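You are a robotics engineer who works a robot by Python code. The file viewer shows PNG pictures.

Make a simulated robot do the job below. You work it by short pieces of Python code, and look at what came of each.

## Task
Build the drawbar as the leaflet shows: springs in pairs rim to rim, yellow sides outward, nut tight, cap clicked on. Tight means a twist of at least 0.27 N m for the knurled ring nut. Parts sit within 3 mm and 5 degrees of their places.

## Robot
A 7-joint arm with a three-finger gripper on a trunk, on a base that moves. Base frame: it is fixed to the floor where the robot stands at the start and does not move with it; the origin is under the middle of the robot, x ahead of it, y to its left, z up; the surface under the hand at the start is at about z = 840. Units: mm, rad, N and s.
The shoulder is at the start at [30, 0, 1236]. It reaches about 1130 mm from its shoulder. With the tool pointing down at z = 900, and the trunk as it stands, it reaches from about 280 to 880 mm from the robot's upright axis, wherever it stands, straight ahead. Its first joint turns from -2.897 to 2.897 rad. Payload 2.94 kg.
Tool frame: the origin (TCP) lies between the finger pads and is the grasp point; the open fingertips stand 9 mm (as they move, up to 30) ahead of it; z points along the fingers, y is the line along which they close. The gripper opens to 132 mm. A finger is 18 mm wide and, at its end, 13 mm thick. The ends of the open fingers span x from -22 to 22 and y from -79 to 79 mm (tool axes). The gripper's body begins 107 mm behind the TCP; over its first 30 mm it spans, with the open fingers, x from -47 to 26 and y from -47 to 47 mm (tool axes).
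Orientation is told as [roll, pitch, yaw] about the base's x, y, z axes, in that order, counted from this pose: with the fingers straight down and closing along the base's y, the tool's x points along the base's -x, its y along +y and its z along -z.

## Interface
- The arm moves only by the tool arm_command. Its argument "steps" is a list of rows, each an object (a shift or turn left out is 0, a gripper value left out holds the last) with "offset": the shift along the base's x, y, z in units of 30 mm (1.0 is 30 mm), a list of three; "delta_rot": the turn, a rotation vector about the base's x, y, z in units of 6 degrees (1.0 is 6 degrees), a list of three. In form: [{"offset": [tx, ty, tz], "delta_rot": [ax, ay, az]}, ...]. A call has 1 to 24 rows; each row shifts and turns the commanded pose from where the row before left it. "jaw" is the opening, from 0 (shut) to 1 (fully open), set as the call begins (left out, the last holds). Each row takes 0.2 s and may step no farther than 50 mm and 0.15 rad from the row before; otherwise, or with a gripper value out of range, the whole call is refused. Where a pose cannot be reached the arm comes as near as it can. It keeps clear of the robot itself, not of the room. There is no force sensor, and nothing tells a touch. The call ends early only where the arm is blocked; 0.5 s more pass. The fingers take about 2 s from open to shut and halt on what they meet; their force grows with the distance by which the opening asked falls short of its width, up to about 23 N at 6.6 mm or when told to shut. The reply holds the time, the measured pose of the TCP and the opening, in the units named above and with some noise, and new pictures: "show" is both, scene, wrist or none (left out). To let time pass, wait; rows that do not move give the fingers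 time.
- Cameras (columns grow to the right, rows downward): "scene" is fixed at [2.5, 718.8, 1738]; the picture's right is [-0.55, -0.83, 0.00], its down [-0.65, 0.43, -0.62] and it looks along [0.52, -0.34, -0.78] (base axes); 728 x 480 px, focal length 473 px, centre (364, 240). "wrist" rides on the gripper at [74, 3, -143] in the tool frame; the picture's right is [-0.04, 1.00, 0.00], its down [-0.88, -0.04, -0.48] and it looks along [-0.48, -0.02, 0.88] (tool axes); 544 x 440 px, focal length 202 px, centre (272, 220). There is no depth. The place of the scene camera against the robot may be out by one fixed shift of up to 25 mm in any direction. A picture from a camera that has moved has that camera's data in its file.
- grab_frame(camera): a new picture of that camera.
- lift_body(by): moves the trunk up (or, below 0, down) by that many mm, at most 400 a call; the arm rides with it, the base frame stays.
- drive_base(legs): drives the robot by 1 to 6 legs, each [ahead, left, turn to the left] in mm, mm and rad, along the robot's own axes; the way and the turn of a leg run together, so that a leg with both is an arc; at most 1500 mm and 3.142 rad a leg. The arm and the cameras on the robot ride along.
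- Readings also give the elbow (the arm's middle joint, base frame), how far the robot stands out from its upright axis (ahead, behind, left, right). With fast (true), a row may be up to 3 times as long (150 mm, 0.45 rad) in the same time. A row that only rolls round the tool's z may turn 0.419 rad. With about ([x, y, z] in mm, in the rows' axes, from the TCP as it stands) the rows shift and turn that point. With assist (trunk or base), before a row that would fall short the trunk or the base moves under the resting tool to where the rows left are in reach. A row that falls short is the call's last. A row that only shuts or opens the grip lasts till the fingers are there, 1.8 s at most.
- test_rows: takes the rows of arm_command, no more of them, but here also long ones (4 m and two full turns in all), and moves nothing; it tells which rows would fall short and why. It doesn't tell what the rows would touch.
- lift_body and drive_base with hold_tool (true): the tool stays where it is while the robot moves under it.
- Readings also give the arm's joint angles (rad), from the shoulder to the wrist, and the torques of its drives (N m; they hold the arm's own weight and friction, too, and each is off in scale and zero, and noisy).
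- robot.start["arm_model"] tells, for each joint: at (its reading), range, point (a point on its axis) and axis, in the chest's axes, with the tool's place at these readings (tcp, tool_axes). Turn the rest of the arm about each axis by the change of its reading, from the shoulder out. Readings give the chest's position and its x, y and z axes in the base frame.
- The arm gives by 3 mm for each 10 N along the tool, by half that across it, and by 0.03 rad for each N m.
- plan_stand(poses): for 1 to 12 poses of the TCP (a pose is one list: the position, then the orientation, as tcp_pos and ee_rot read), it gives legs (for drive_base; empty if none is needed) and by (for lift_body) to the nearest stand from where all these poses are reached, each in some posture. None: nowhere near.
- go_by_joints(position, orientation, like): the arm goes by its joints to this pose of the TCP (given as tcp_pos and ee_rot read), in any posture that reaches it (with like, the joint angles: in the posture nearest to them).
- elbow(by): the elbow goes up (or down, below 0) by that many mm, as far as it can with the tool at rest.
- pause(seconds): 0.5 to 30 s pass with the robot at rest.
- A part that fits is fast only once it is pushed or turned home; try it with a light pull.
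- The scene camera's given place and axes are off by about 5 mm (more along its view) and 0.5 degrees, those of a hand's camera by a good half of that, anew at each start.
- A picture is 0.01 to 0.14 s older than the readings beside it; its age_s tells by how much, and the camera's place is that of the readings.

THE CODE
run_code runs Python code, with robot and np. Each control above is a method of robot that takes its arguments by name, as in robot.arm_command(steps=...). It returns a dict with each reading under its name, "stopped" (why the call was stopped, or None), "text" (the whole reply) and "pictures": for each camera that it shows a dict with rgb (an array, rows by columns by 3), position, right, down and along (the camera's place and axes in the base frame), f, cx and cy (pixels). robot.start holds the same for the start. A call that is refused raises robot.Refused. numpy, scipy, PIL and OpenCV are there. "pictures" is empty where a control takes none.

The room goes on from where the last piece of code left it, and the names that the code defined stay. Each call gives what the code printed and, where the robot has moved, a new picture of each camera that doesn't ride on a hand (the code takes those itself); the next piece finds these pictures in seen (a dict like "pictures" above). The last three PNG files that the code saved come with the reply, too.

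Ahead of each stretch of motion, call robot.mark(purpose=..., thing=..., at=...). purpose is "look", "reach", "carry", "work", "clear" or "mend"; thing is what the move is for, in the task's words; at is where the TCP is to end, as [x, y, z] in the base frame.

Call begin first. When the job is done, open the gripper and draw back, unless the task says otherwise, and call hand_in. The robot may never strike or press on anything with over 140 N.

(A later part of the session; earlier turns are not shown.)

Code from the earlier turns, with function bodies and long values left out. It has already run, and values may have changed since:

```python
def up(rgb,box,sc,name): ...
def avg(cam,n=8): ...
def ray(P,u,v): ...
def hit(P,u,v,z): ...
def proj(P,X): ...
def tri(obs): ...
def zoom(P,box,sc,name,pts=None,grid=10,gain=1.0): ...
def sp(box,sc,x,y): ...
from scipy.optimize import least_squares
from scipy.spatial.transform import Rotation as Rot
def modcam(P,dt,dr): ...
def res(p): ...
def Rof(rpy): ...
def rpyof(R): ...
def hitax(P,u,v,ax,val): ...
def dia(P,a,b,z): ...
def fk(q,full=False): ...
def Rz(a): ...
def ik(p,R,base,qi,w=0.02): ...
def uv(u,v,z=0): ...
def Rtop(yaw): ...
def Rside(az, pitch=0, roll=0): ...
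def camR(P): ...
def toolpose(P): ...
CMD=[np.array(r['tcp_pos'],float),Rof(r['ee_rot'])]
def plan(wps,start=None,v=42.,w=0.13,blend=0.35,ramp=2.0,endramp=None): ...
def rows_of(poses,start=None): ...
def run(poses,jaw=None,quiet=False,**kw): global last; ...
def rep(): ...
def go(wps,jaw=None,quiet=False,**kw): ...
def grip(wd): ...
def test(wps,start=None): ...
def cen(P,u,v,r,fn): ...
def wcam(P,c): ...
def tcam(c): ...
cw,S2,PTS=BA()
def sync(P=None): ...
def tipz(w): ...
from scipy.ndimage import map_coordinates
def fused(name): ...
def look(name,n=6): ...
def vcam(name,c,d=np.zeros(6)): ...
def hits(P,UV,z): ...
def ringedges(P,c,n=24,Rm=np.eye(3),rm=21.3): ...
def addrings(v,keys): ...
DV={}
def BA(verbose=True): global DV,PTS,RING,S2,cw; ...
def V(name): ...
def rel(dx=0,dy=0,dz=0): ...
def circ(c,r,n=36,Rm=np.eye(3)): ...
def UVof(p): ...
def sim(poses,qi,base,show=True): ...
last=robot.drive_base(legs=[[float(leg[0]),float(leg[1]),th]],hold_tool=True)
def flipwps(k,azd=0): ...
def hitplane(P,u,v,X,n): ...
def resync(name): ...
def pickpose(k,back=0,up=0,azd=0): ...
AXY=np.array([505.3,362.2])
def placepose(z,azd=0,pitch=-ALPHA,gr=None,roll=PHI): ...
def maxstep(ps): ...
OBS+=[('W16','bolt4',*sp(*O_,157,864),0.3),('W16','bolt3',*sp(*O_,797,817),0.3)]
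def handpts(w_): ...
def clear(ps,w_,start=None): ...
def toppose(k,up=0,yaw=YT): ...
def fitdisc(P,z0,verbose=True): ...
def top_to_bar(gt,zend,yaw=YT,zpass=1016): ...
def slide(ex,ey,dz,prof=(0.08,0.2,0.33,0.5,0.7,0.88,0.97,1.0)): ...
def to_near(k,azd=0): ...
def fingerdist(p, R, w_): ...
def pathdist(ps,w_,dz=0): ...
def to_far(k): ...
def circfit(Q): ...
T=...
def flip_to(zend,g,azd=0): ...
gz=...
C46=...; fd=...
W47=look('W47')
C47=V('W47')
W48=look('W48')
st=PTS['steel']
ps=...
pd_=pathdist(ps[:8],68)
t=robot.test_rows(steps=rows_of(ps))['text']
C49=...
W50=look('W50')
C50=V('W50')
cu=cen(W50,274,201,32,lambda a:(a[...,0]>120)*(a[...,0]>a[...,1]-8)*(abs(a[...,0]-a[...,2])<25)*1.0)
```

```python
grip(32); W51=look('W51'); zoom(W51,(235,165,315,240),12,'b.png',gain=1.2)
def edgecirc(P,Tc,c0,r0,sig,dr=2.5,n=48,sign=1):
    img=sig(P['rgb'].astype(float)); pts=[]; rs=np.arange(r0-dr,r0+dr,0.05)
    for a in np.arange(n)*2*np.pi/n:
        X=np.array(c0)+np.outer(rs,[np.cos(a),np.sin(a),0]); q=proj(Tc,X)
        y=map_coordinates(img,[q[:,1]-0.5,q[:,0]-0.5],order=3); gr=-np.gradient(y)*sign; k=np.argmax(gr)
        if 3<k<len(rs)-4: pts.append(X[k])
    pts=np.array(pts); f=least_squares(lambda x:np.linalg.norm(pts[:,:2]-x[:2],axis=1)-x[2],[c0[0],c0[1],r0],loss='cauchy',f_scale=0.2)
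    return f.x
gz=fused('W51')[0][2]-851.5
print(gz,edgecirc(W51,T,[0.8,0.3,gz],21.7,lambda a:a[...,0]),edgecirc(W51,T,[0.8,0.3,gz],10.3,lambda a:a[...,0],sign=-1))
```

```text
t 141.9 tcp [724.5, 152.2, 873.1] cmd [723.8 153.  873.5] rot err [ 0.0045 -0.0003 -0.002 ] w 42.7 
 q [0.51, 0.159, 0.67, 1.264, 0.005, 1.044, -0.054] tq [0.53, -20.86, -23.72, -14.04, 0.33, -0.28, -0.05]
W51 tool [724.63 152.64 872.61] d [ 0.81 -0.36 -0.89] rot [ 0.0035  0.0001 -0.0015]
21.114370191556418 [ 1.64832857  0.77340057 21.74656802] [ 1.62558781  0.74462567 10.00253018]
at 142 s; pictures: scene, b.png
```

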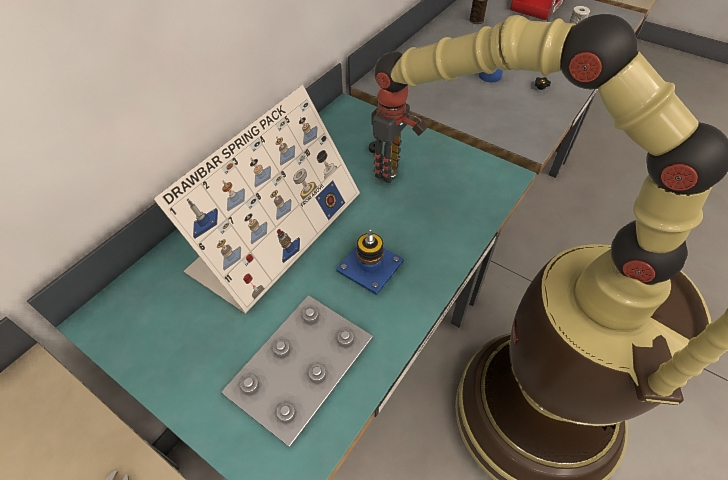

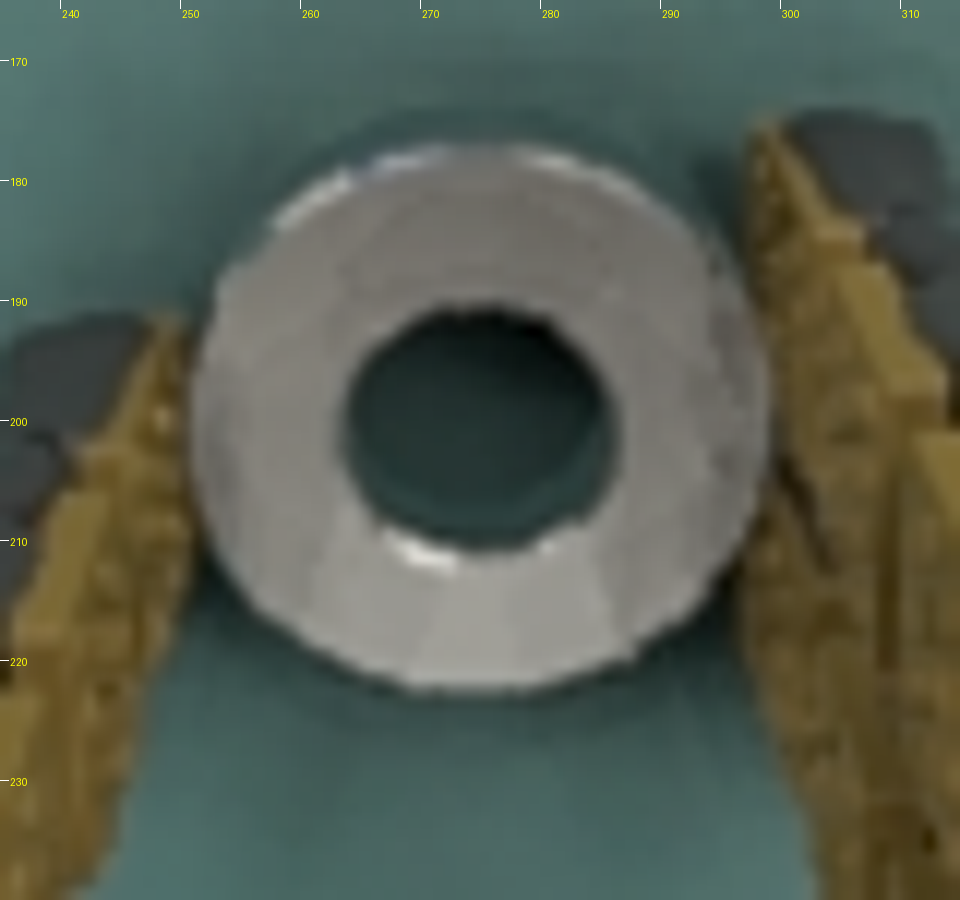

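```python
gt=np.array([1.63,0.76,gz])
robot.mark(purpose='carry',thing='steel ring',at=[505,362,961])
wp=top_to_bar(gt,975.5,yaw=0.85,zpass=1020); wp[0]=(rel(0,0,20),None); wp[1][0][2]=965; wp[4][0][2]=1004
ps=plan(wp,v=30,ramp=2,endramp=4,blend=0.3); pd_=pathdist(ps[-8:],43); print(len(ps),maxstep(ps),pd_); clear(ps[:-5],43)
t=robot.test_rows(steps=rows_of(ps[:24]))['text']; print(t)
if t.startswith('every') and pd_.min()>10:
    run(ps)
    W52=look('W52'); C52=V('W52'); e1_=edgecirc(W52,T,gt,21.7,lambda a:a[...,2]); print(e1_)
    zoom(W52,(235,160,315,240),12,'a.png',gain=1.2,pts=np.r_[proj(T,circ(gt,21.7,24)),proj(C52,circ([*AXY,971],3.5,12))])
    print('ring',C52['tp']+C52['tR']@gt)
```

```text
17 (np.float64(29.883965325181038), np.float64(0.09046603546225704)) [37.7 21.  19.6 18.1 15.2 14.8 14.8]
{'table': (6.6, 0), 'bar': (22.1, 11), 'pegs': (190.5, 11), 'leaf': (51.4, 2)}
every row is in reach
t 146.5 tcp [506.7, 360.7, 975.9] cmd [506.9 362.9 975.5] rot err [ 0.0026  0.0044 -0.008 ] w 42.7 
 q [-0.005, -0.035, 0.599, 1.389, 0.005, 1.183, 0.016] tq [-0.06, -17.13, -23.2, -15.49, 0.17, -0.32, 0.0]
W52 tool [507.03 360.91 975.99] d [ 0.08 -2.01  0.49] rot [ 0.0021  0.0044 -0.007 ]
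[ 1.69499064  0.70145748 21.75685927]
ring [505.28543756 360.24417274 954.8779956 ]
at 146 s; pictures: scene, a.png
```

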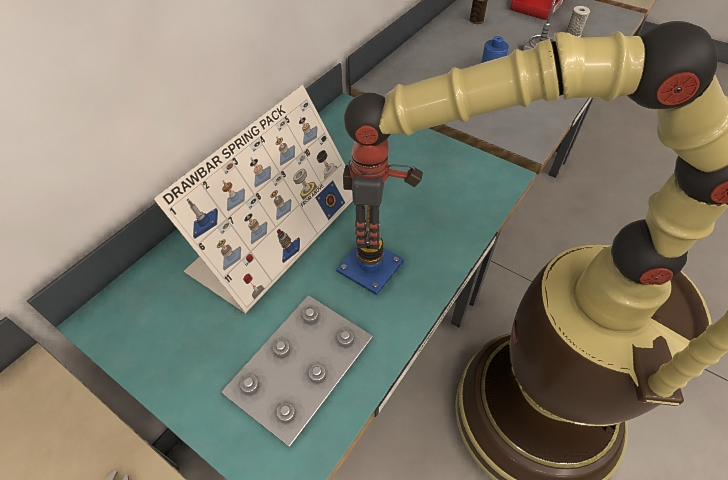

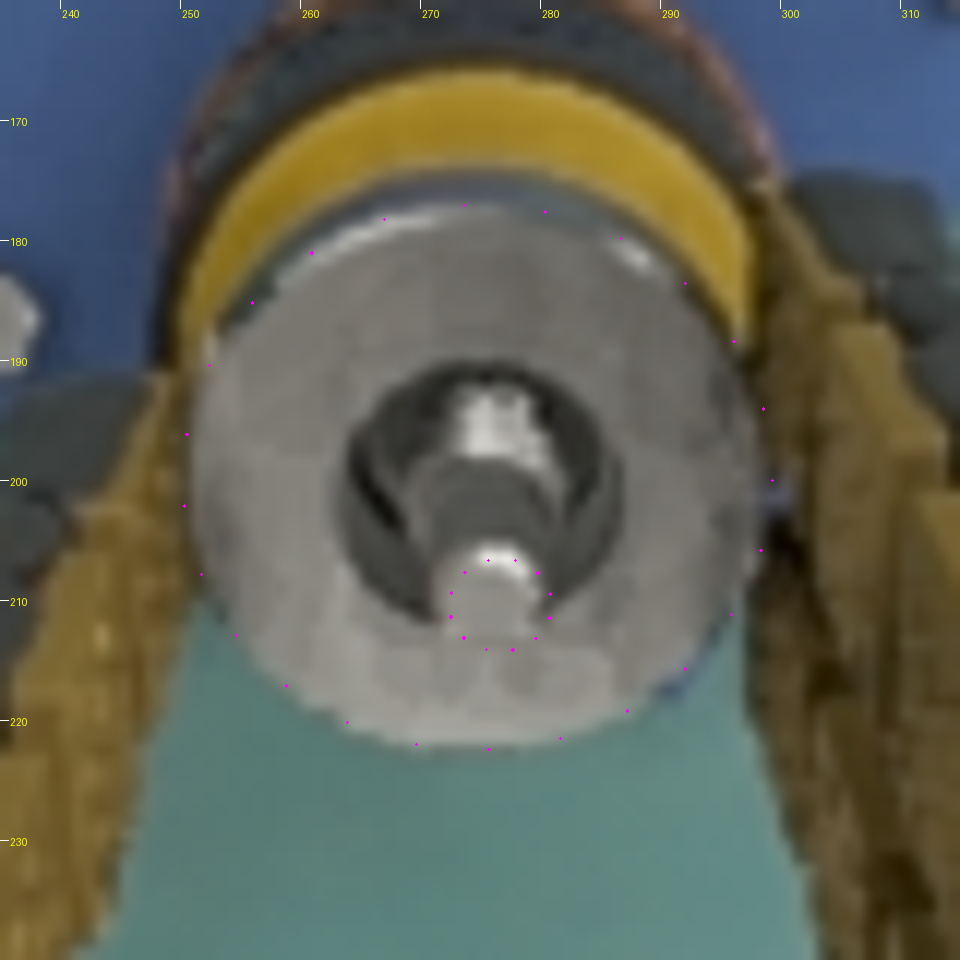

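```python
slide(0.2,1.1,961-C52['tp'][2],prof=(0.03,0.17,0.37,0.6,0.83,1.0))
W53=look('W53'); C53=V('W53'); print(edgecirc(W53,T,gt,21.7,lambda a:a[...,2]))
zoom(W53,(235,160,315,240),12,'a.png',gain=1.2,pts=np.r_[proj(T,circ(gt,21.7,24)),proj(C53,circ([*AXY,971],3.5,12))])
```

```text
t 147.9 tcp [507.4, 362.5, 962.8] cmd [507.1 364.  960.5] rot err [-0.0018  0.0056 -0.008 ] w 42.7 
 q [-0.007, -0.023, 0.611, 1.395, 0.005, 1.159, 0.017] tq [0.45, -14.54, -20.93, -14.04, 0.2, -1.32, -0.09]
W53 tool [507.39 362.63 962.06] d [ 0.25 -1.4   1.55] rot [-0.0007  0.0047 -0.0067]
[ 1.38548228  0.58287268 21.13693772]
at 148 s; pictures: scene, a.png
```

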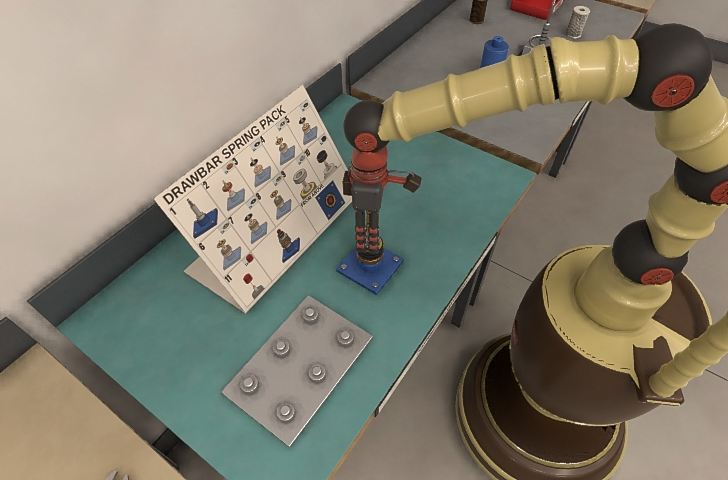

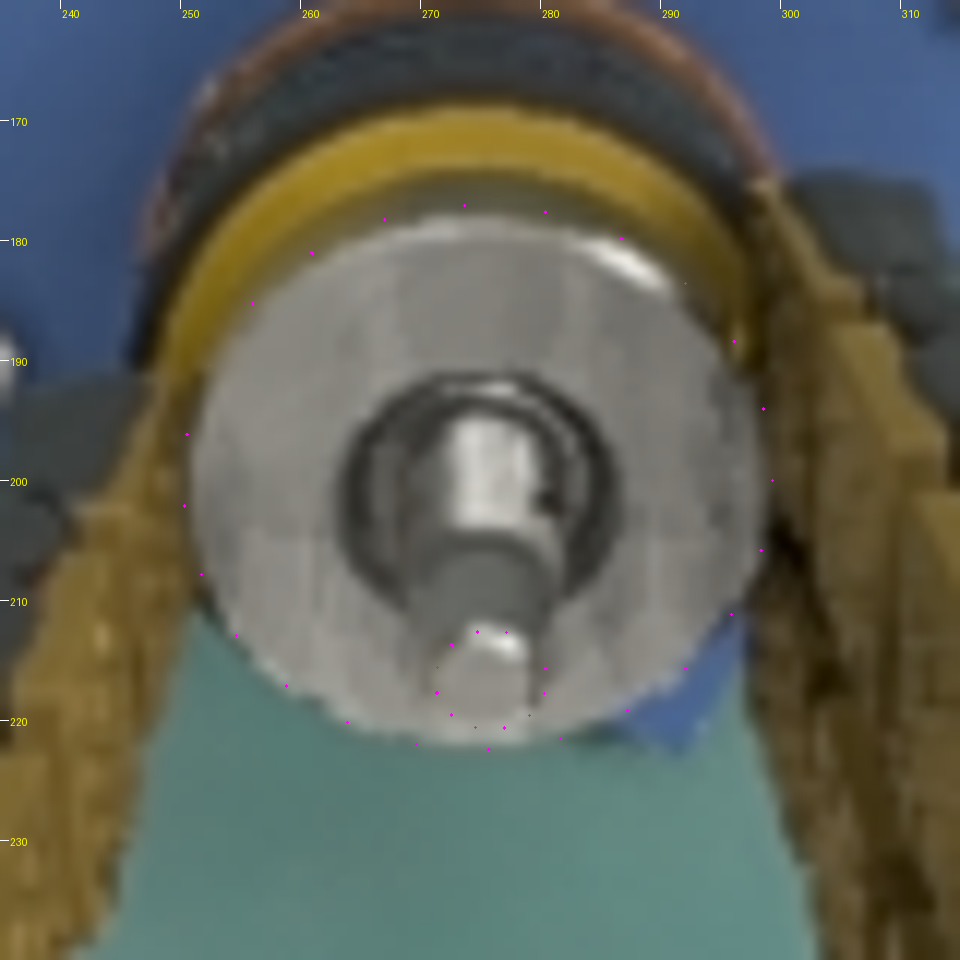

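```python
robot.mark(purpose='clear',thing='steel ring',at=[505,362,1025])
grip(58)
W54=look('W54'); C54=V('W54')
zoom(W54,(230,150,320,240),11,'a.png',gain=1.2,pts=np.r_[proj(C54,circ([*AXY,940.5],21.7,36)),proj(C54,circ([*AXY,971],3.5,12))])
```

```text
t 149.1 tcp [508.2, 364.7, 959.2] cmd [507.1 364.  960.5] rot err [ 0.007   0.0018 -0.009 ] w 58.2 
 q [-0.005, -0.051, 0.658, 1.37, 0.005, 1.155, 0.016] tq [-0.13, -16.15, -22.82, -14.68, 0.19, -0.33, 0.04]
W54 tool [507.95 363.89 959.44] d [ 0.8  -0.13 -1.07] rot [ 0.0063  0.0002 -0.0066]
at 149 s; pictures: scene, a.png
```

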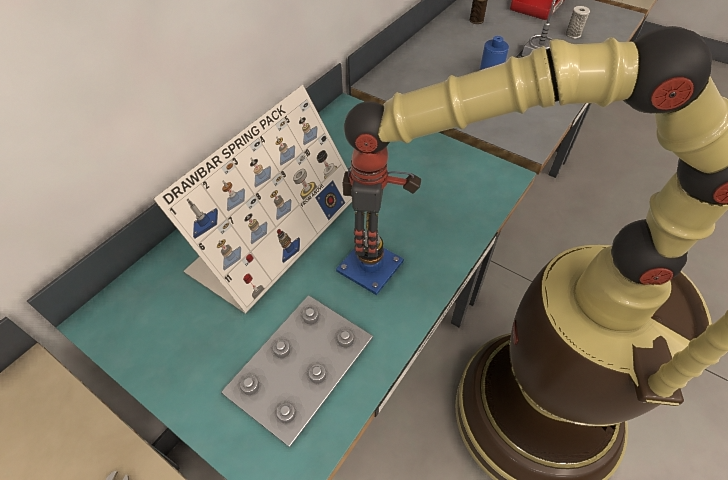

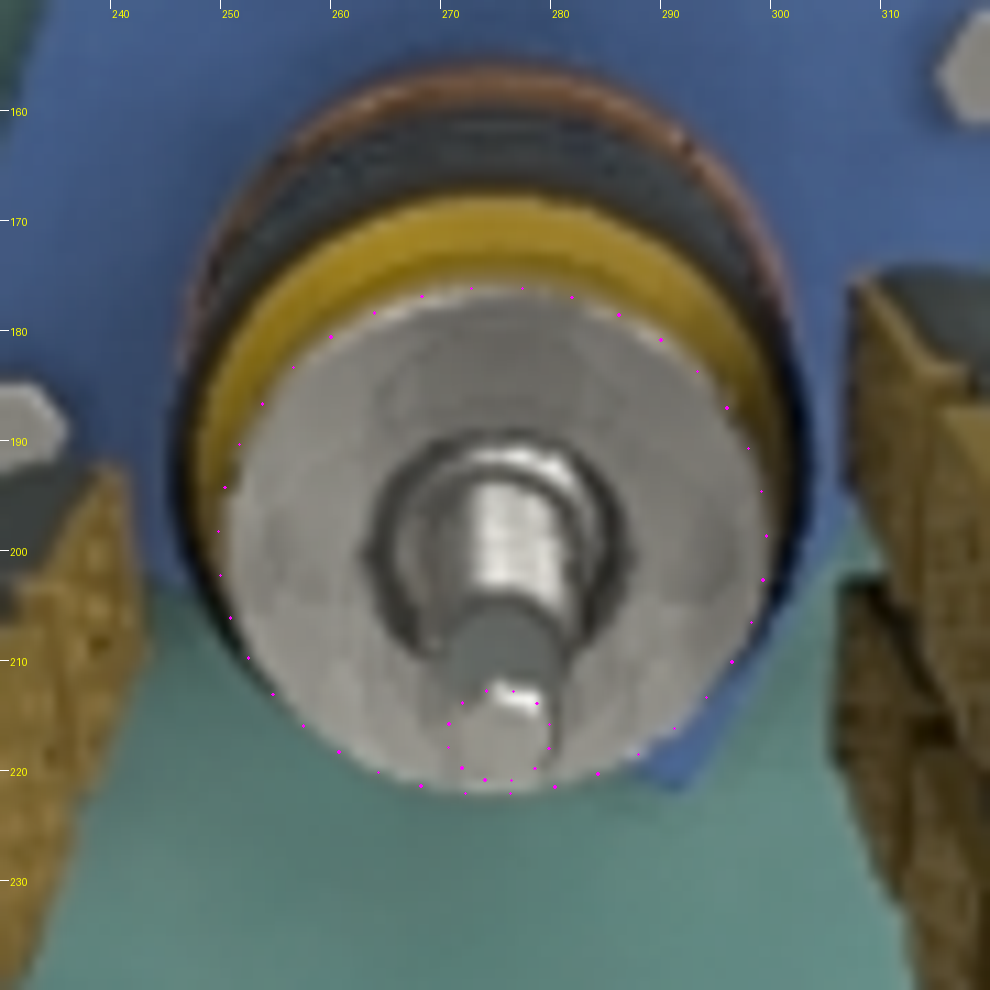

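```python
STACK=941; nt=PTS['nut']; YN=1.85
ps=plan([(rel(0,0,70),None),(np.array([570,305,1028.]),Rtop(1.05)),(np.array([nt[0]-25,nt[1]+10,955.]),Rtop(YN-0.08)),(np.array([nt[0],nt[1],905.]),Rtop(YN))],v=40,ramp=2,endramp=3)
pd_=pathdist(ps[:8],56); print(len(ps),maxstep(ps),pd_); clear(ps[1:],56,start=list(ps[0]))
t=robot.test_rows(steps=rows_of(ps))['text']; print(t)
if t.startswith('every') and pd_.min()>10:
    robot.mark(purpose='reach',thing='knurled ring nut',at=[float(nt[0]),float(nt[1]),875])
    run(ps,jaw=54); W55=look('W55'); C55=V('W55')
    zoom(W55,(130,30,360,260),5,'a.png',gain=1.4,pts=np.r_[proj(C55,circ(PTS['nut'],18,24)),proj(C55,circ(PTS['cap'],11,16))])
```

```text
16 (np.float64(38.30295324104882), np.float64(0.09313716621809714)) [ 21.8  21.8  24.4  26.5  42.7  71.4 101.9]
{'table': (34.9, 14), 'bar': (12.4, 0), 'pegs': (134.6, 0), 'leaf': (69.6, 8)}
every row is in reach
t 152.8 tcp [829.0, 122.4, 904.8] cmd [826.7 125.7 905. ] rot err [ 0.0037  0.0052 -0.002 ] w 53.9 
 q [0.599, 0.41, 0.534, 0.967, 0.003, 1.23, -1.593] tq [-0.42, -24.97, -27.34, -13.06, 0.1, -0.31, 0.08]
W55 tool [828.13 123.38 904.46] d [ 1.41 -2.34 -0.54] rot [ 0.0022  0.0045 -0.0008]
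at 153 s; pictures: scene, a.png
```

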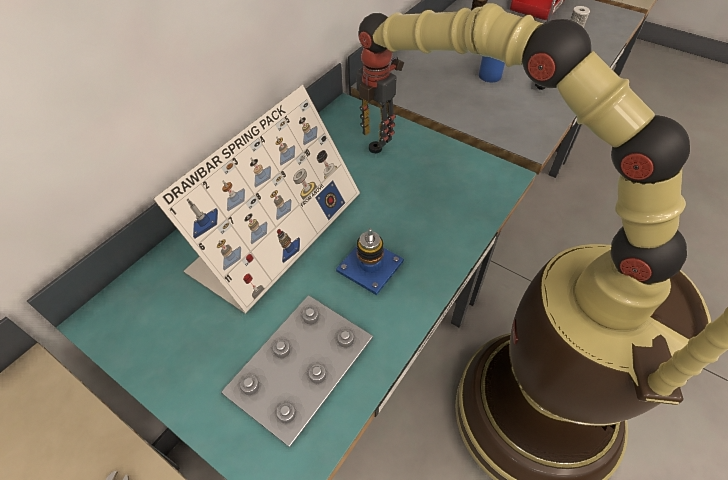

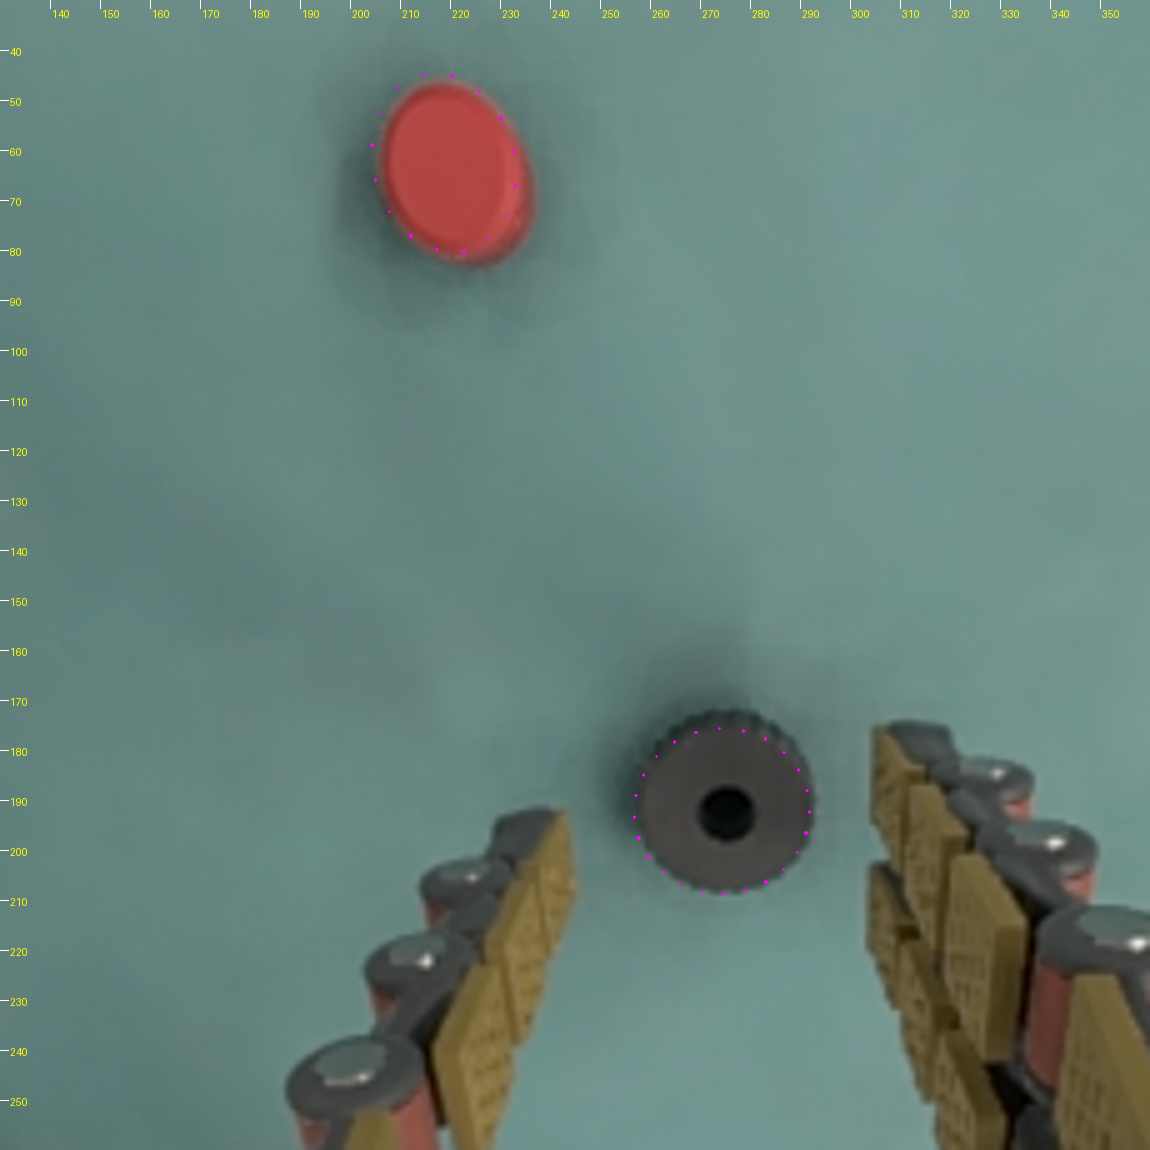

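```python
Q_=((130,30),5)
OBS+=[('W55','nut',*sp(*Q_,726,815),0.3),('W55','cap',*sp(*Q_,446,167),0.4),('W49','nut',*sp((160,130),6,377,774),0.35)]
BA(False); print(PTS['nut'],PTS['cap'],PTS['tip']); C55=V('W55'); T=tcam(cw)
nt=hit(C55,*sp(*Q_,726,815),PTS['nut'][2]); print(nt)
CMD[0]=CMD[0]+0.7*(C55['tp']-CMD[0]); CMD[1]=Rot.from_rotvec(0.5*Rot.from_matrix(C55['tR']@CMD[1].T).as_rotvec()).as_matrix()@CMD[1]
go([([nt[0],nt[1],885],Rtop(YN)),([nt[0],nt[1],874.5],None)],v=14,ramp=1,endramp=2)
W56=look('W56'); C56=V('W56'); gz=C56['tp'][2]-PTS['nut'][2]
print(gz,edgecirc(W56,T,[0,0.3,gz],5.5,lambda a:a[...,0],dr=3,sign=-1))
zoom(W56,(235,165,315,240),12,'a.png',gain=1.5)
```

```text
wrist [-1.1615 -0.9653 -1.0531  0.0025 -0.0028  0.0037] [0.3116 0.184  0.4039 0.0008 0.001  0.0008]
scene [ -3.6861  -9.48   -20.587    0.0104   0.      -0.0036]
pads [12.88  8.41 25.99  1.14] [81.6, 132.2] [26.2  8.9] rms 0.46
ring [864.95   0.87  25.46  16.3 ] [0.4  0.06 0.04 0.04]
[826.53025214 125.72900532 852.91136537] [893.26592837  31.9729956  853.69464442] [505.47599394 362.08721884 970.99140547]
[826.28301851 125.58345571 852.91136537]
t 154.6 tcp [826.2, 125.9, 875.1] cmd [826.3 125.6 874.5] rot err [ 0.0037  0.0052 -0.002 ] w 53.9 
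 q [0.592, 0.414, 0.565, 0.988, 0.003, 1.173, -1.587] tq [0.51, -25.84, -25.75, -14.91, 0.07, -0.15, 0.06]
W56 tool [826.2  125.98 874.54] d [-0.08  0.39  0.04] rot [ 0.0019  0.0045 -0.0006]
21.62773517817118 [ 1.23041966 -0.46327752  6.12775885]
at 155 s; pictures: scene, a.png
```

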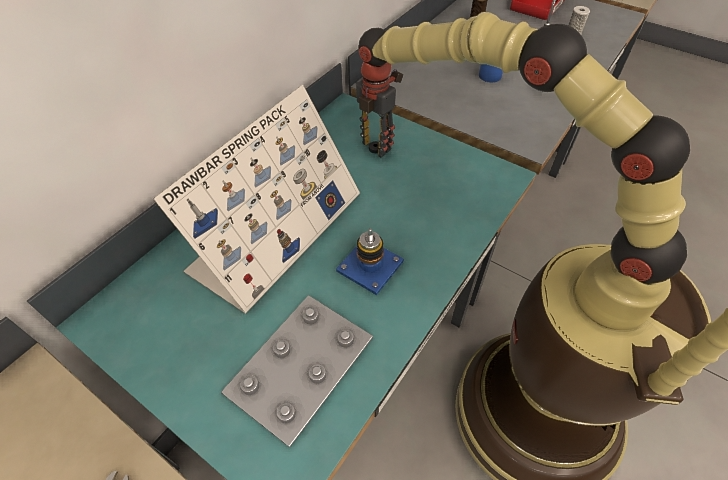

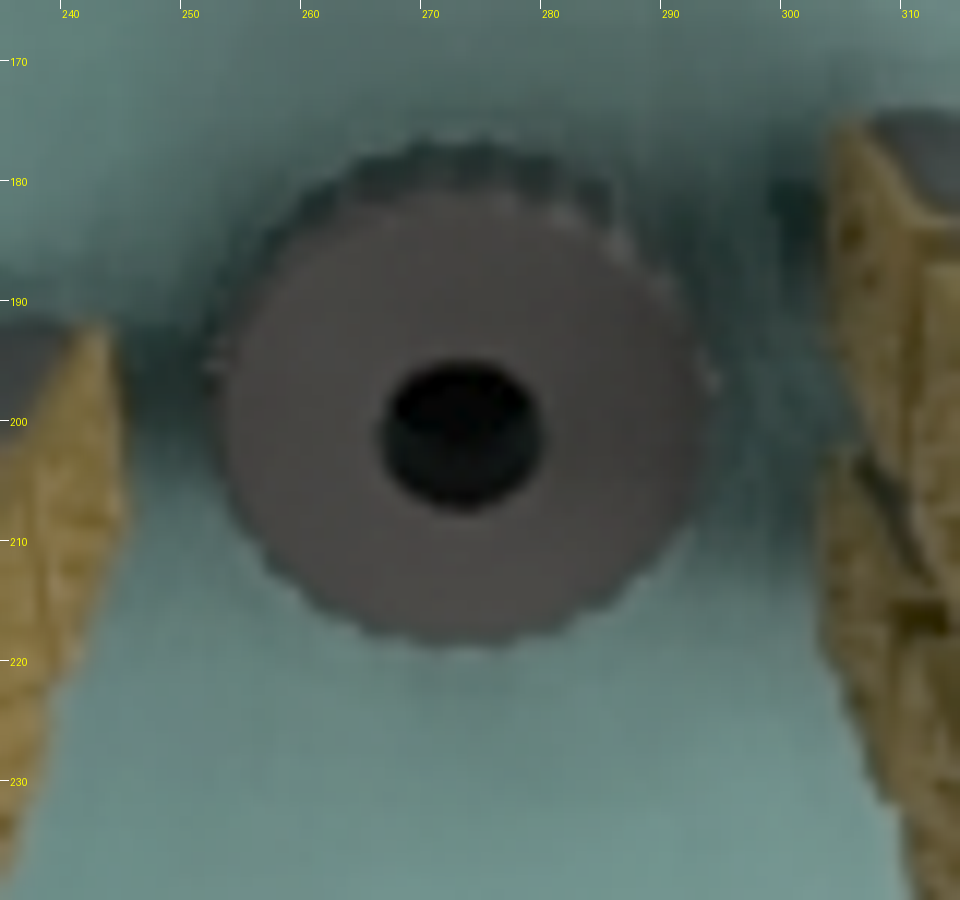

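```python
xt=CMD[1][:,0]
run([(CMD[0]+1.1*xt,CMD[1].copy())]+[(CMD[0]+1.1*xt,CMD[1].copy())]*4,jaw=0)
W57=look('W57'); C57=V('W57'); gz=C57['tp'][2]-PTS['nut'][2]
h=edgecirc(W57,T,[0,0.3,gz],6,lambda a:a[...,0],dr=3,sign=-1); print(gz,h)
zoom(W57,(235,165,315,240),12,'a.png',gain=1.5,pts=proj(T,circ([h[0],h[1],gz],18,24)))
```

```text
t 155.6 tcp [825.3, 126.3, 876.3] cmd [826.6 124.5 874.5] rot err [-0.0014  0.0048 -0.002 ] w 36.6 
 q [0.593, 0.414, 0.565, 0.99, 0.002, 1.175, -1.587] tq [0.38, -26.27, -25.9, -14.62, -0.02, -0.38, 0.04]
W57 tool [825.52 125.34 875.24] d [-1.07  0.81  0.74] rot [-0.0014  0.0047 -0.0015]
22.329351333947557 [-0.11953713  0.66062959  6.21359776]
at 156 s; pictures: scene, a.png
```

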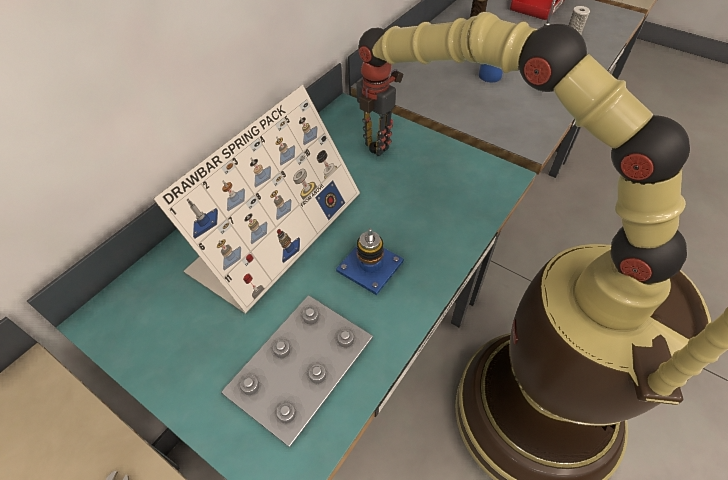

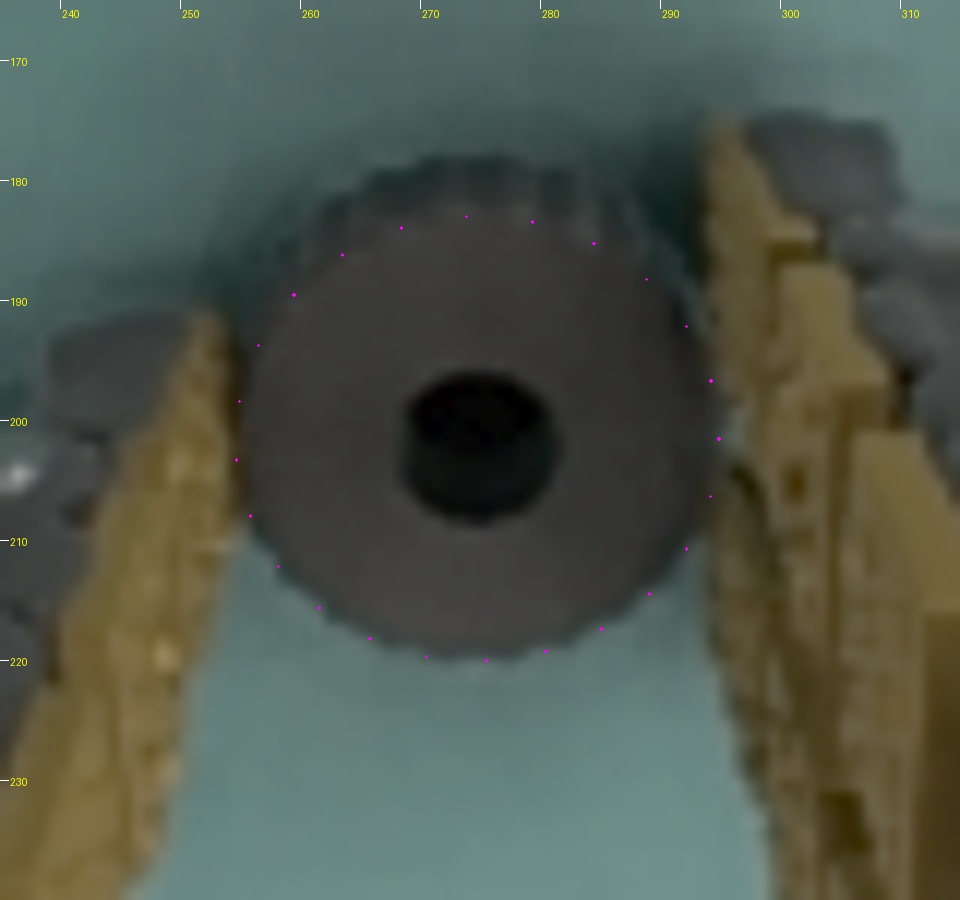

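```python
gt=np.array([h[0],h[1]-0.1,gz]); YS=3.62
robot.mark(purpose='carry',thing='knurled ring nut',at=[505,362,985])
R=Rtop(YS); xy=AXY-(R@gt)[:2]; p0=CMD[0]; d=xy-p0[:2]
wp=[(rel(0,0,25),None),(np.r_[p0[:2]+0.3*d+[-15,-20],985],Rtop(2.45)),(np.r_[p0[:2]+0.75*d,1026],Rtop(3.3)),(np.r_[xy,1026],R),(np.r_[xy,1010],R)]
ps=plan(wp,v=30,ramp=2,endramp=3,blend=0.3); pd_=pathdist(ps[-8:],37); print(len(ps),maxstep(ps),pd_); clear(ps[2:-3],37,start=list(ps[1]))
t=robot.test_rows(steps=rows_of(ps[:24]))['text']; print(t)
if t.startswith('every') and pd_.min()>10:
    run(ps)
    W58=look('W58'); C58=V('W58')
    zoom(W58,(215,120,335,250),8,'a.png',gain=1.4,pts=np.r_[proj(T,circ(gt,6.1,12)),proj(C58,circ([*AXY,940.3],21.7,36)),proj(C58,circ([*AXY,901],29,36)),proj(C58,np.array([PTS['bolt%d'%i] for i in (1,2,3,4)]))])
    print('nut',C58['tp']+C58['tR']@gt); print(last['text'])
```

```text
19 (np.float64(29.911557154483376), np.float64(0.12952932352124089)) [86.  58.7 33.4 22.6 21.4 20.4 17.1]
{'table': (37.3, 0), 'bar': (24.0, 13), 'pegs': (188.6, 13), 'leaf': (75.1, 4)}
every row is in reach
t 160.6 tcp [504.2, 365.5, 1010.2] cmd [ 505.1  362.8 1010. ] rot err [-0.0018 -0.0009 -0.0008] w 36.6 
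 q [-0.016, -0.056, 0.606, 1.326, -0.002, 1.264, -2.749] tq [-0.53, -16.9, -25.66, -14.64, 0.07, -0.42, 0.12]
W58 tool [ 504.43  365.08 1009.89] d [-0.72  2.33 -0.11] rot [-0.002  -0.0003  0.0005]
nut [504.58570204 364.48426714 987.56381066]
time_s: 160.6
tcp_pos: [504.2, 365.5, 1010.2]
ee_rot: [0.002, 0.0, -2.664]
gripper_width: 36.6
joint angles: [-0.016, -0.056, 0.606, 1.326, -0.002, 1.264, -2.749]
joint torques: [-0.53, -16.9, -25.66, -14.64, 0.07, -0.42, 0.12]
elbow: [241.4, 50.3, 1365.0]
joints allow a turn about the tool's z of: [5.76, -0.175]
trunk travel left (down, up): [-40.0, 500.0]
robot x, y, heading: [127.2, -80.6, 0.854]
stands out: [673.0, 289.0, 294.0, 270.0]
chest position: [131.7, -76.5, 972.7]
chest axes: [[0.6555, 0.7551, -0.0041], [-0.7551, 0.6556, -0.0009], [0.002, 0.0037, 1.0]]
at 161 s; pictures: scene, a.png
```

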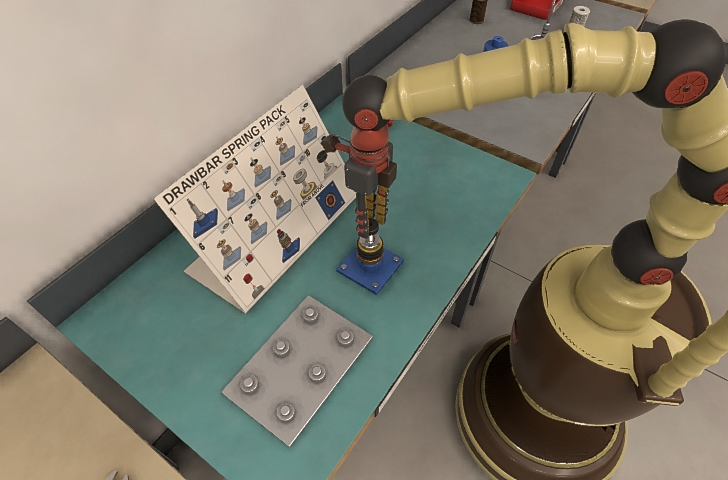

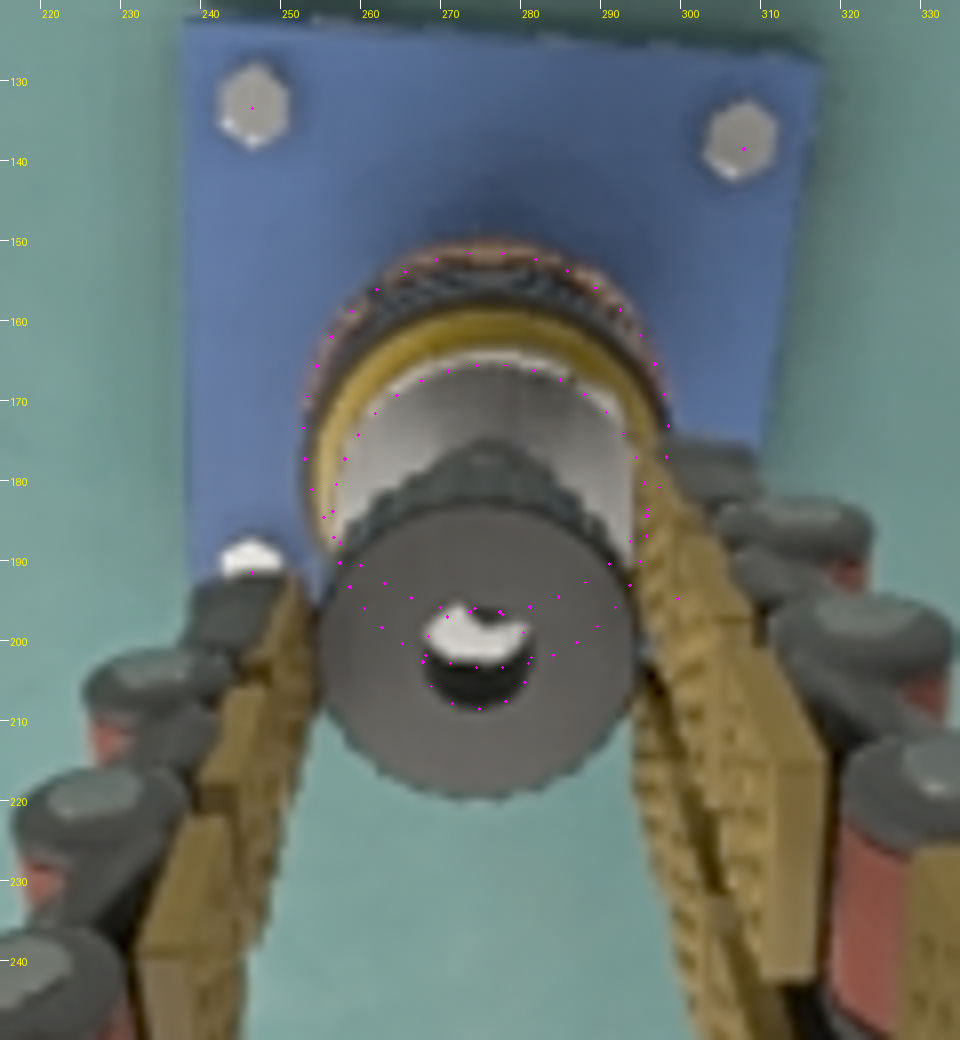

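```python
U2=((215,120),8)
for i in (1,2,3,4): print(i,proj(C58,PTS['bolt%d'%i]))
OBS+=[('W58','bolt4',*sp(*U2,254,106),0.3),('W58','bolt3',*sp(*U2,741,140),0.3)]
BA(False); C58=V('W58'); T=tcam(cw); print(DV['W58'].round(4),PTS['tip'],sum(PTS['bolt%d'%i] for i in (1,2,3,4))/4)
o,i=ringedges(C58,[*AXY,926.6],n=48); print(len(o))
zoom(W58,(240,140,310,225),13,'a.png',gain=1.4,pts=np.r_[proj(C58,circ([*AXY,926.7],25.3,48)),proj(C58,circ([*AXY,901],29,48)),proj(C58,circ([*AXY,971],3.6,12))])
h=edgecirc(W58,T,[0,0.3,gz],6,lambda a:abs(a[...,0]-a[205,265,0]),dr=2,sign=1); print(h)
print('nut',C58['tp']+C58['tR']@gt)
```

```text
1 [299.75671233 194.78525058]
2 [246.52940346 191.62321806]
3 [308.02035676 138.60190854]
4 [246.55448492 133.57198271]

wrist [-1.2623 -0.9883 -0.9798  0.0024 -0.0029  0.0038] [0.2952 0.1827 0.3871 0.0008 0.001  0.0008]
scene [ -3.5059  -9.3718 -20.5111   0.0104   0.0001  -0.0037]
pads [12.85  8.4  25.97  1.06] [81.6, 132.2] [26.   8.8] rms 0.46
ring [864.89   0.87  25.46  16.3 ] [0.39 0.06 0.04 0.04]
[-0.1633 -0.1106  0.1161 -0.0001  0.0002 -0.0001] [505.60255902 362.14474453 970.93125925] [505.43239827 362.31275804 855.14064108]
0
[0.0827371  0.59703212 6.25353042]
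nut [504.41872444 364.37037894 987.67996273]
at 161 s; pictures: a.png
```

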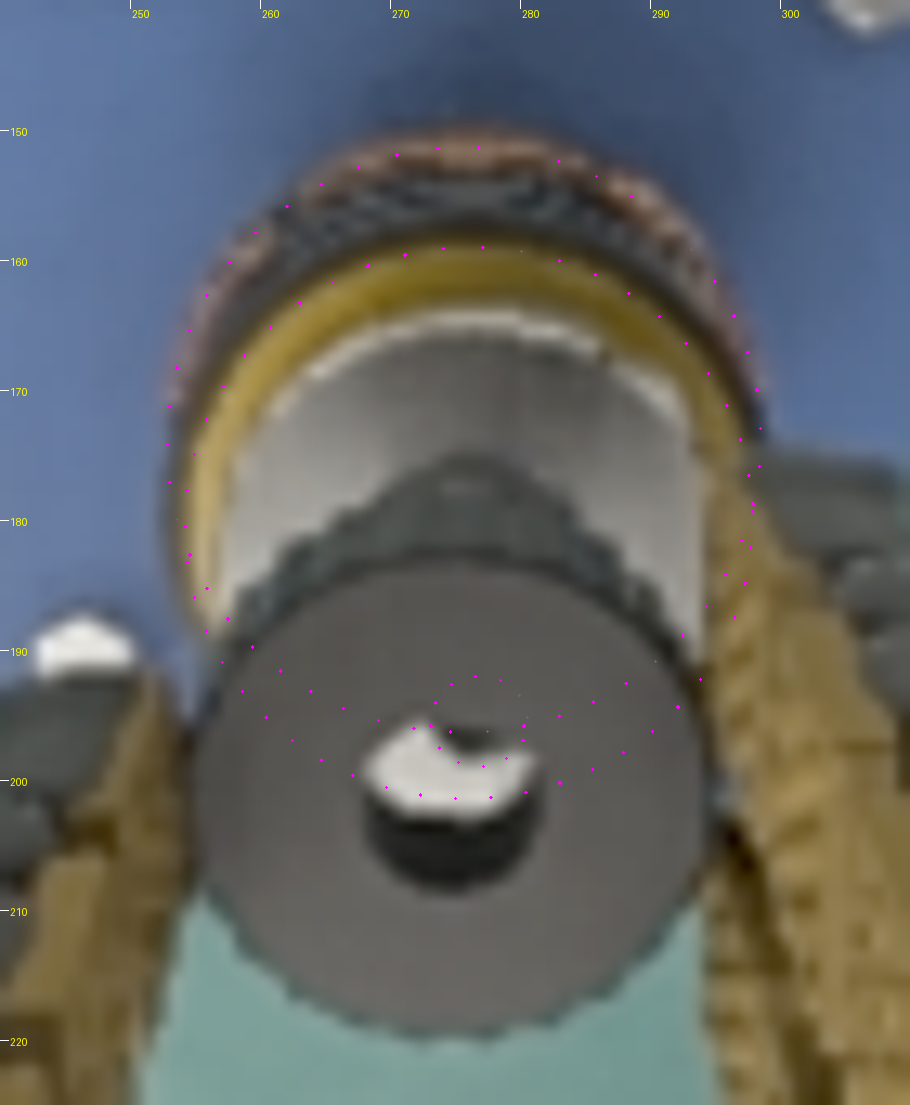

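```python
p0=CMD[0].copy(); e=np.array([1.2,-1.9,0])
run([(p0+e+[0,0,dz],CMD[1].copy()) for dz in (-0.5,-2.5,-6,-10.5,-14,-15.7)])
W59=look('W59'); C59=V('W59'); gt=np.array([0.05,0.55,gz])
zoom(W59,(245,170,305,230),16,'a.png',gain=1.5,pts=np.r_[proj(T,circ(gt,6.2,16)),proj(C59,circ([*AXY,971],3.6,12))])
print('nut',C59['tp']+C59['tR']@gt)
```

```text
t 162.1 tcp [504.8, 361.7, 993.3] cmd [506.3 360.9 994.3] rot err [-0.0018 -0.0009 -0.0008] w 36.6 
 q [-0.012, -0.059, 0.623, 1.344, -0.002, 1.229, -2.752] tq [-0.04, -17.34, -23.16, -15.68, 0.11, -0.38, 0.07]
W59 tool [505.29 361.63 993.96] d [-1.06  0.78 -0.34] rot [-0.0005 -0.0016 -0.0001]
nut [505.62517334 361.15424425 971.63126135]
at 162 s; pictures: scene, a.png
```

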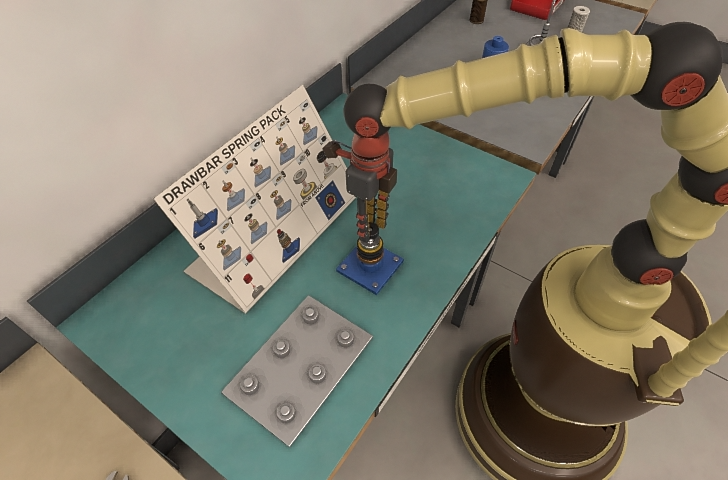

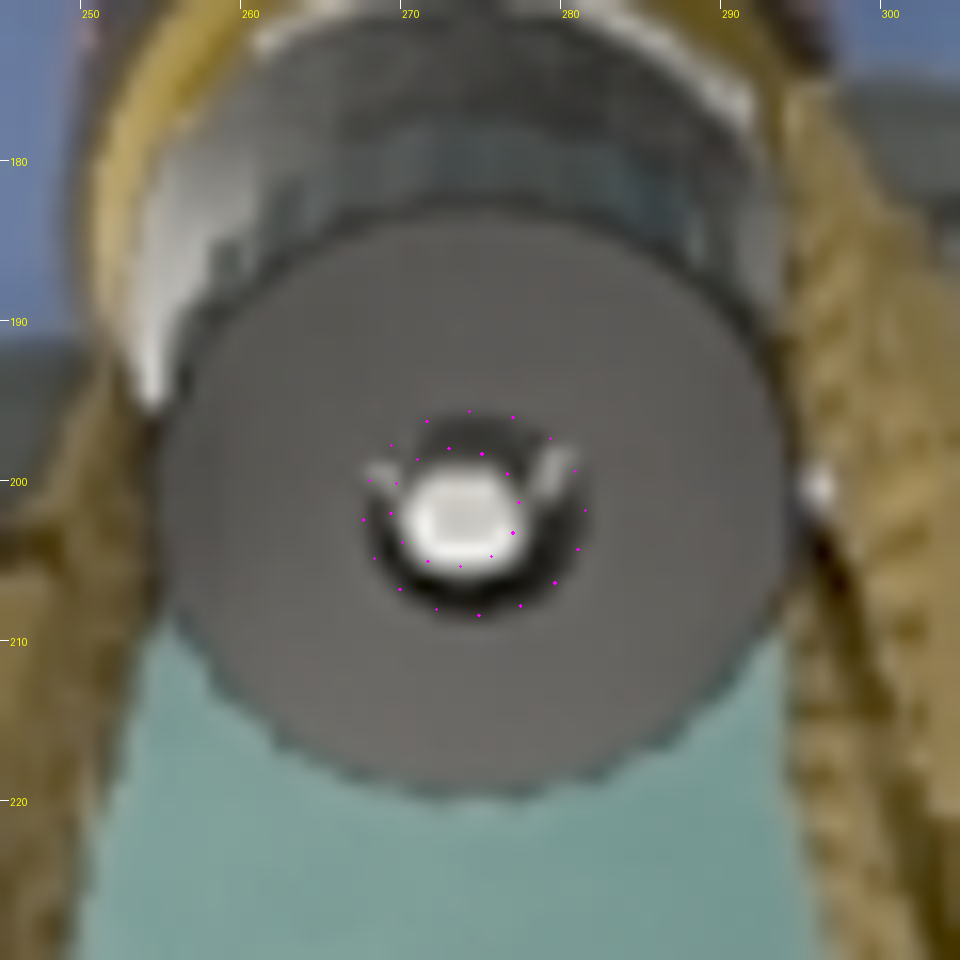

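```python
def state(tag=''):
    P=avg('wrist',1); p,R=toolpose(P); p=(p+np.array(last['tcp_pos']))/2
    print(tag,'z %.2f'%p[2],'d',(p-CMD[0]).round(2),'tq',last['joint torques'],'q7',last['joint angles'][6],'w',last['gripper_width']); return p
robot.mark(purpose='work',thing='knurled ring nut',at=[505,362,976])
p0=CMD[0].copy()
run([(p0+[-0.3,0.3,dz],CMD[1].copy()) for dz in (-1.5,-3.8,-6)],quiet=True); state()
W60=look('W60')
zoom(W60,(245,170,305,230),16,'a.png',gain=1.5,pts=np.r_[proj(T,circ(gt,6.2,16)),proj(T,circ(gt,18,24))])
```

```text
z 988.27 d [-0.44  0.39 -0.03] tq [0.72, -16.34, -23.73, -16.05, 0.05, -0.41, 0.09] q7 -2.754 w 36.6
W60 tool [505.6  361.54 988.27] d [-0.44  0.39 -0.03] rot [-0.0008 -0.0009  0.0006]
at 163 s; pictures: scene, a.png
```

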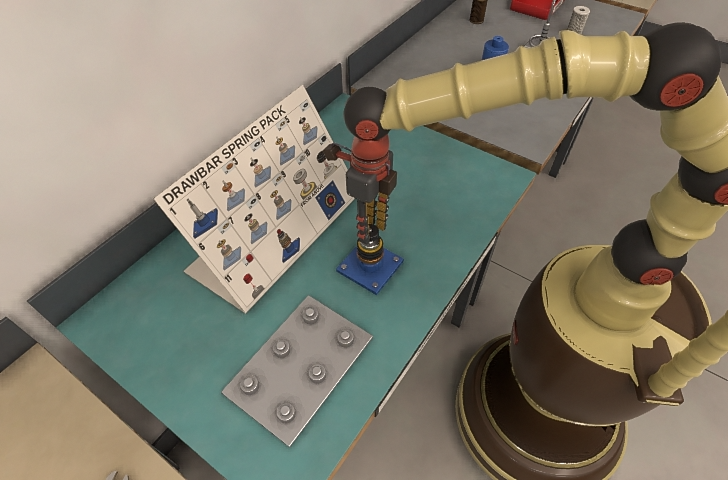

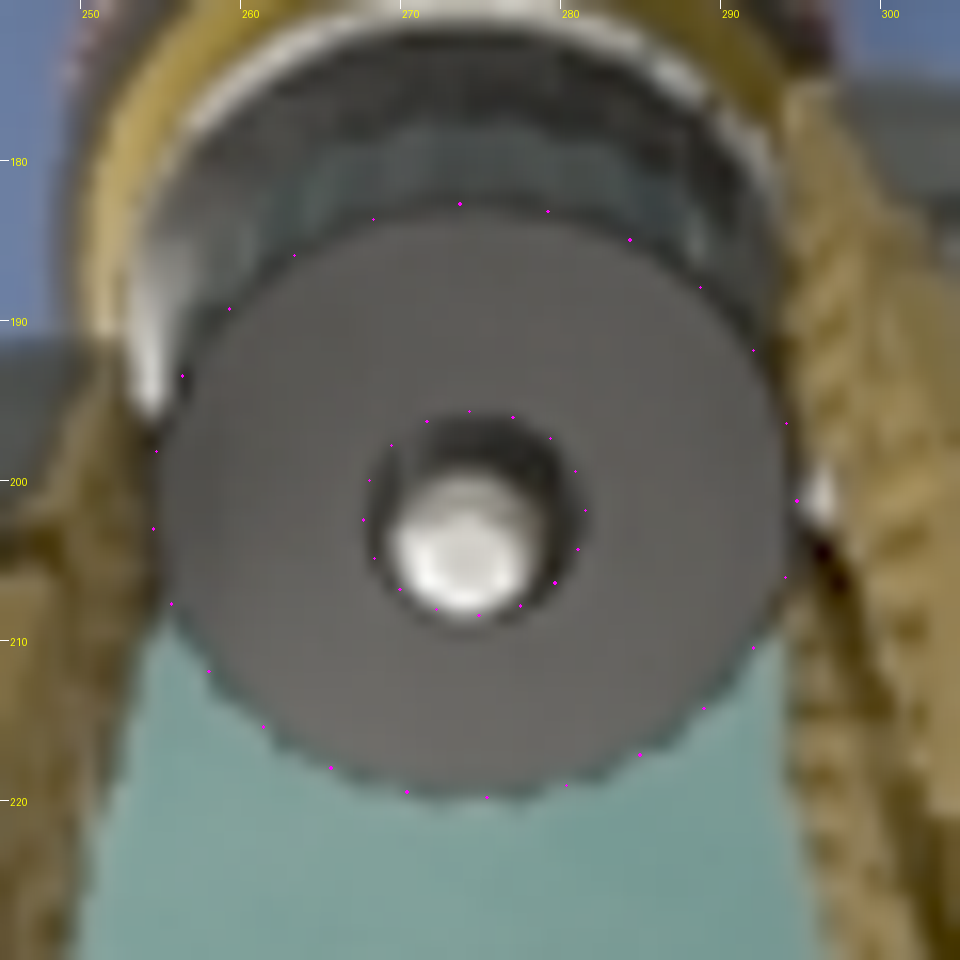

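```python
for k in range(4):
    p0=CMD[0].copy()
    run([(p0+[0,0,dz],CMD[1].copy()) for dz in (-2,-4)],quiet=True); p=state()
    if p[2]-CMD[0][2]>1.3 or last['joint torques'][3]>-13.0: break
W61=look('W61')
zoom(W61,(245,170,305,230),16,'a.png',gain=1.5,pts=np.r_[proj(T,circ(gt,6.2,16)),proj(T,circ(gt,18,24))])
```

```text
z 984.17 d [-0.89  1.36 -0.13] tq [1.08, -16.49, -23.93, -15.5, 0.03, -0.3, 0.02] q7 -2.754 w 36.6
 z 982.18 d [-1.7   1.69  1.88] tq [1.49, -15.45, -21.36, -12.88, -0.58, 0.0, 0.03] q7 -2.754 w 36.6
W61 tool [504.35 362.85 982.18] d [-1.7   1.69  1.88] rot [ 0.0014 -0.0022  0.001 ]
at 164 s; pictures: scene, a.png
```

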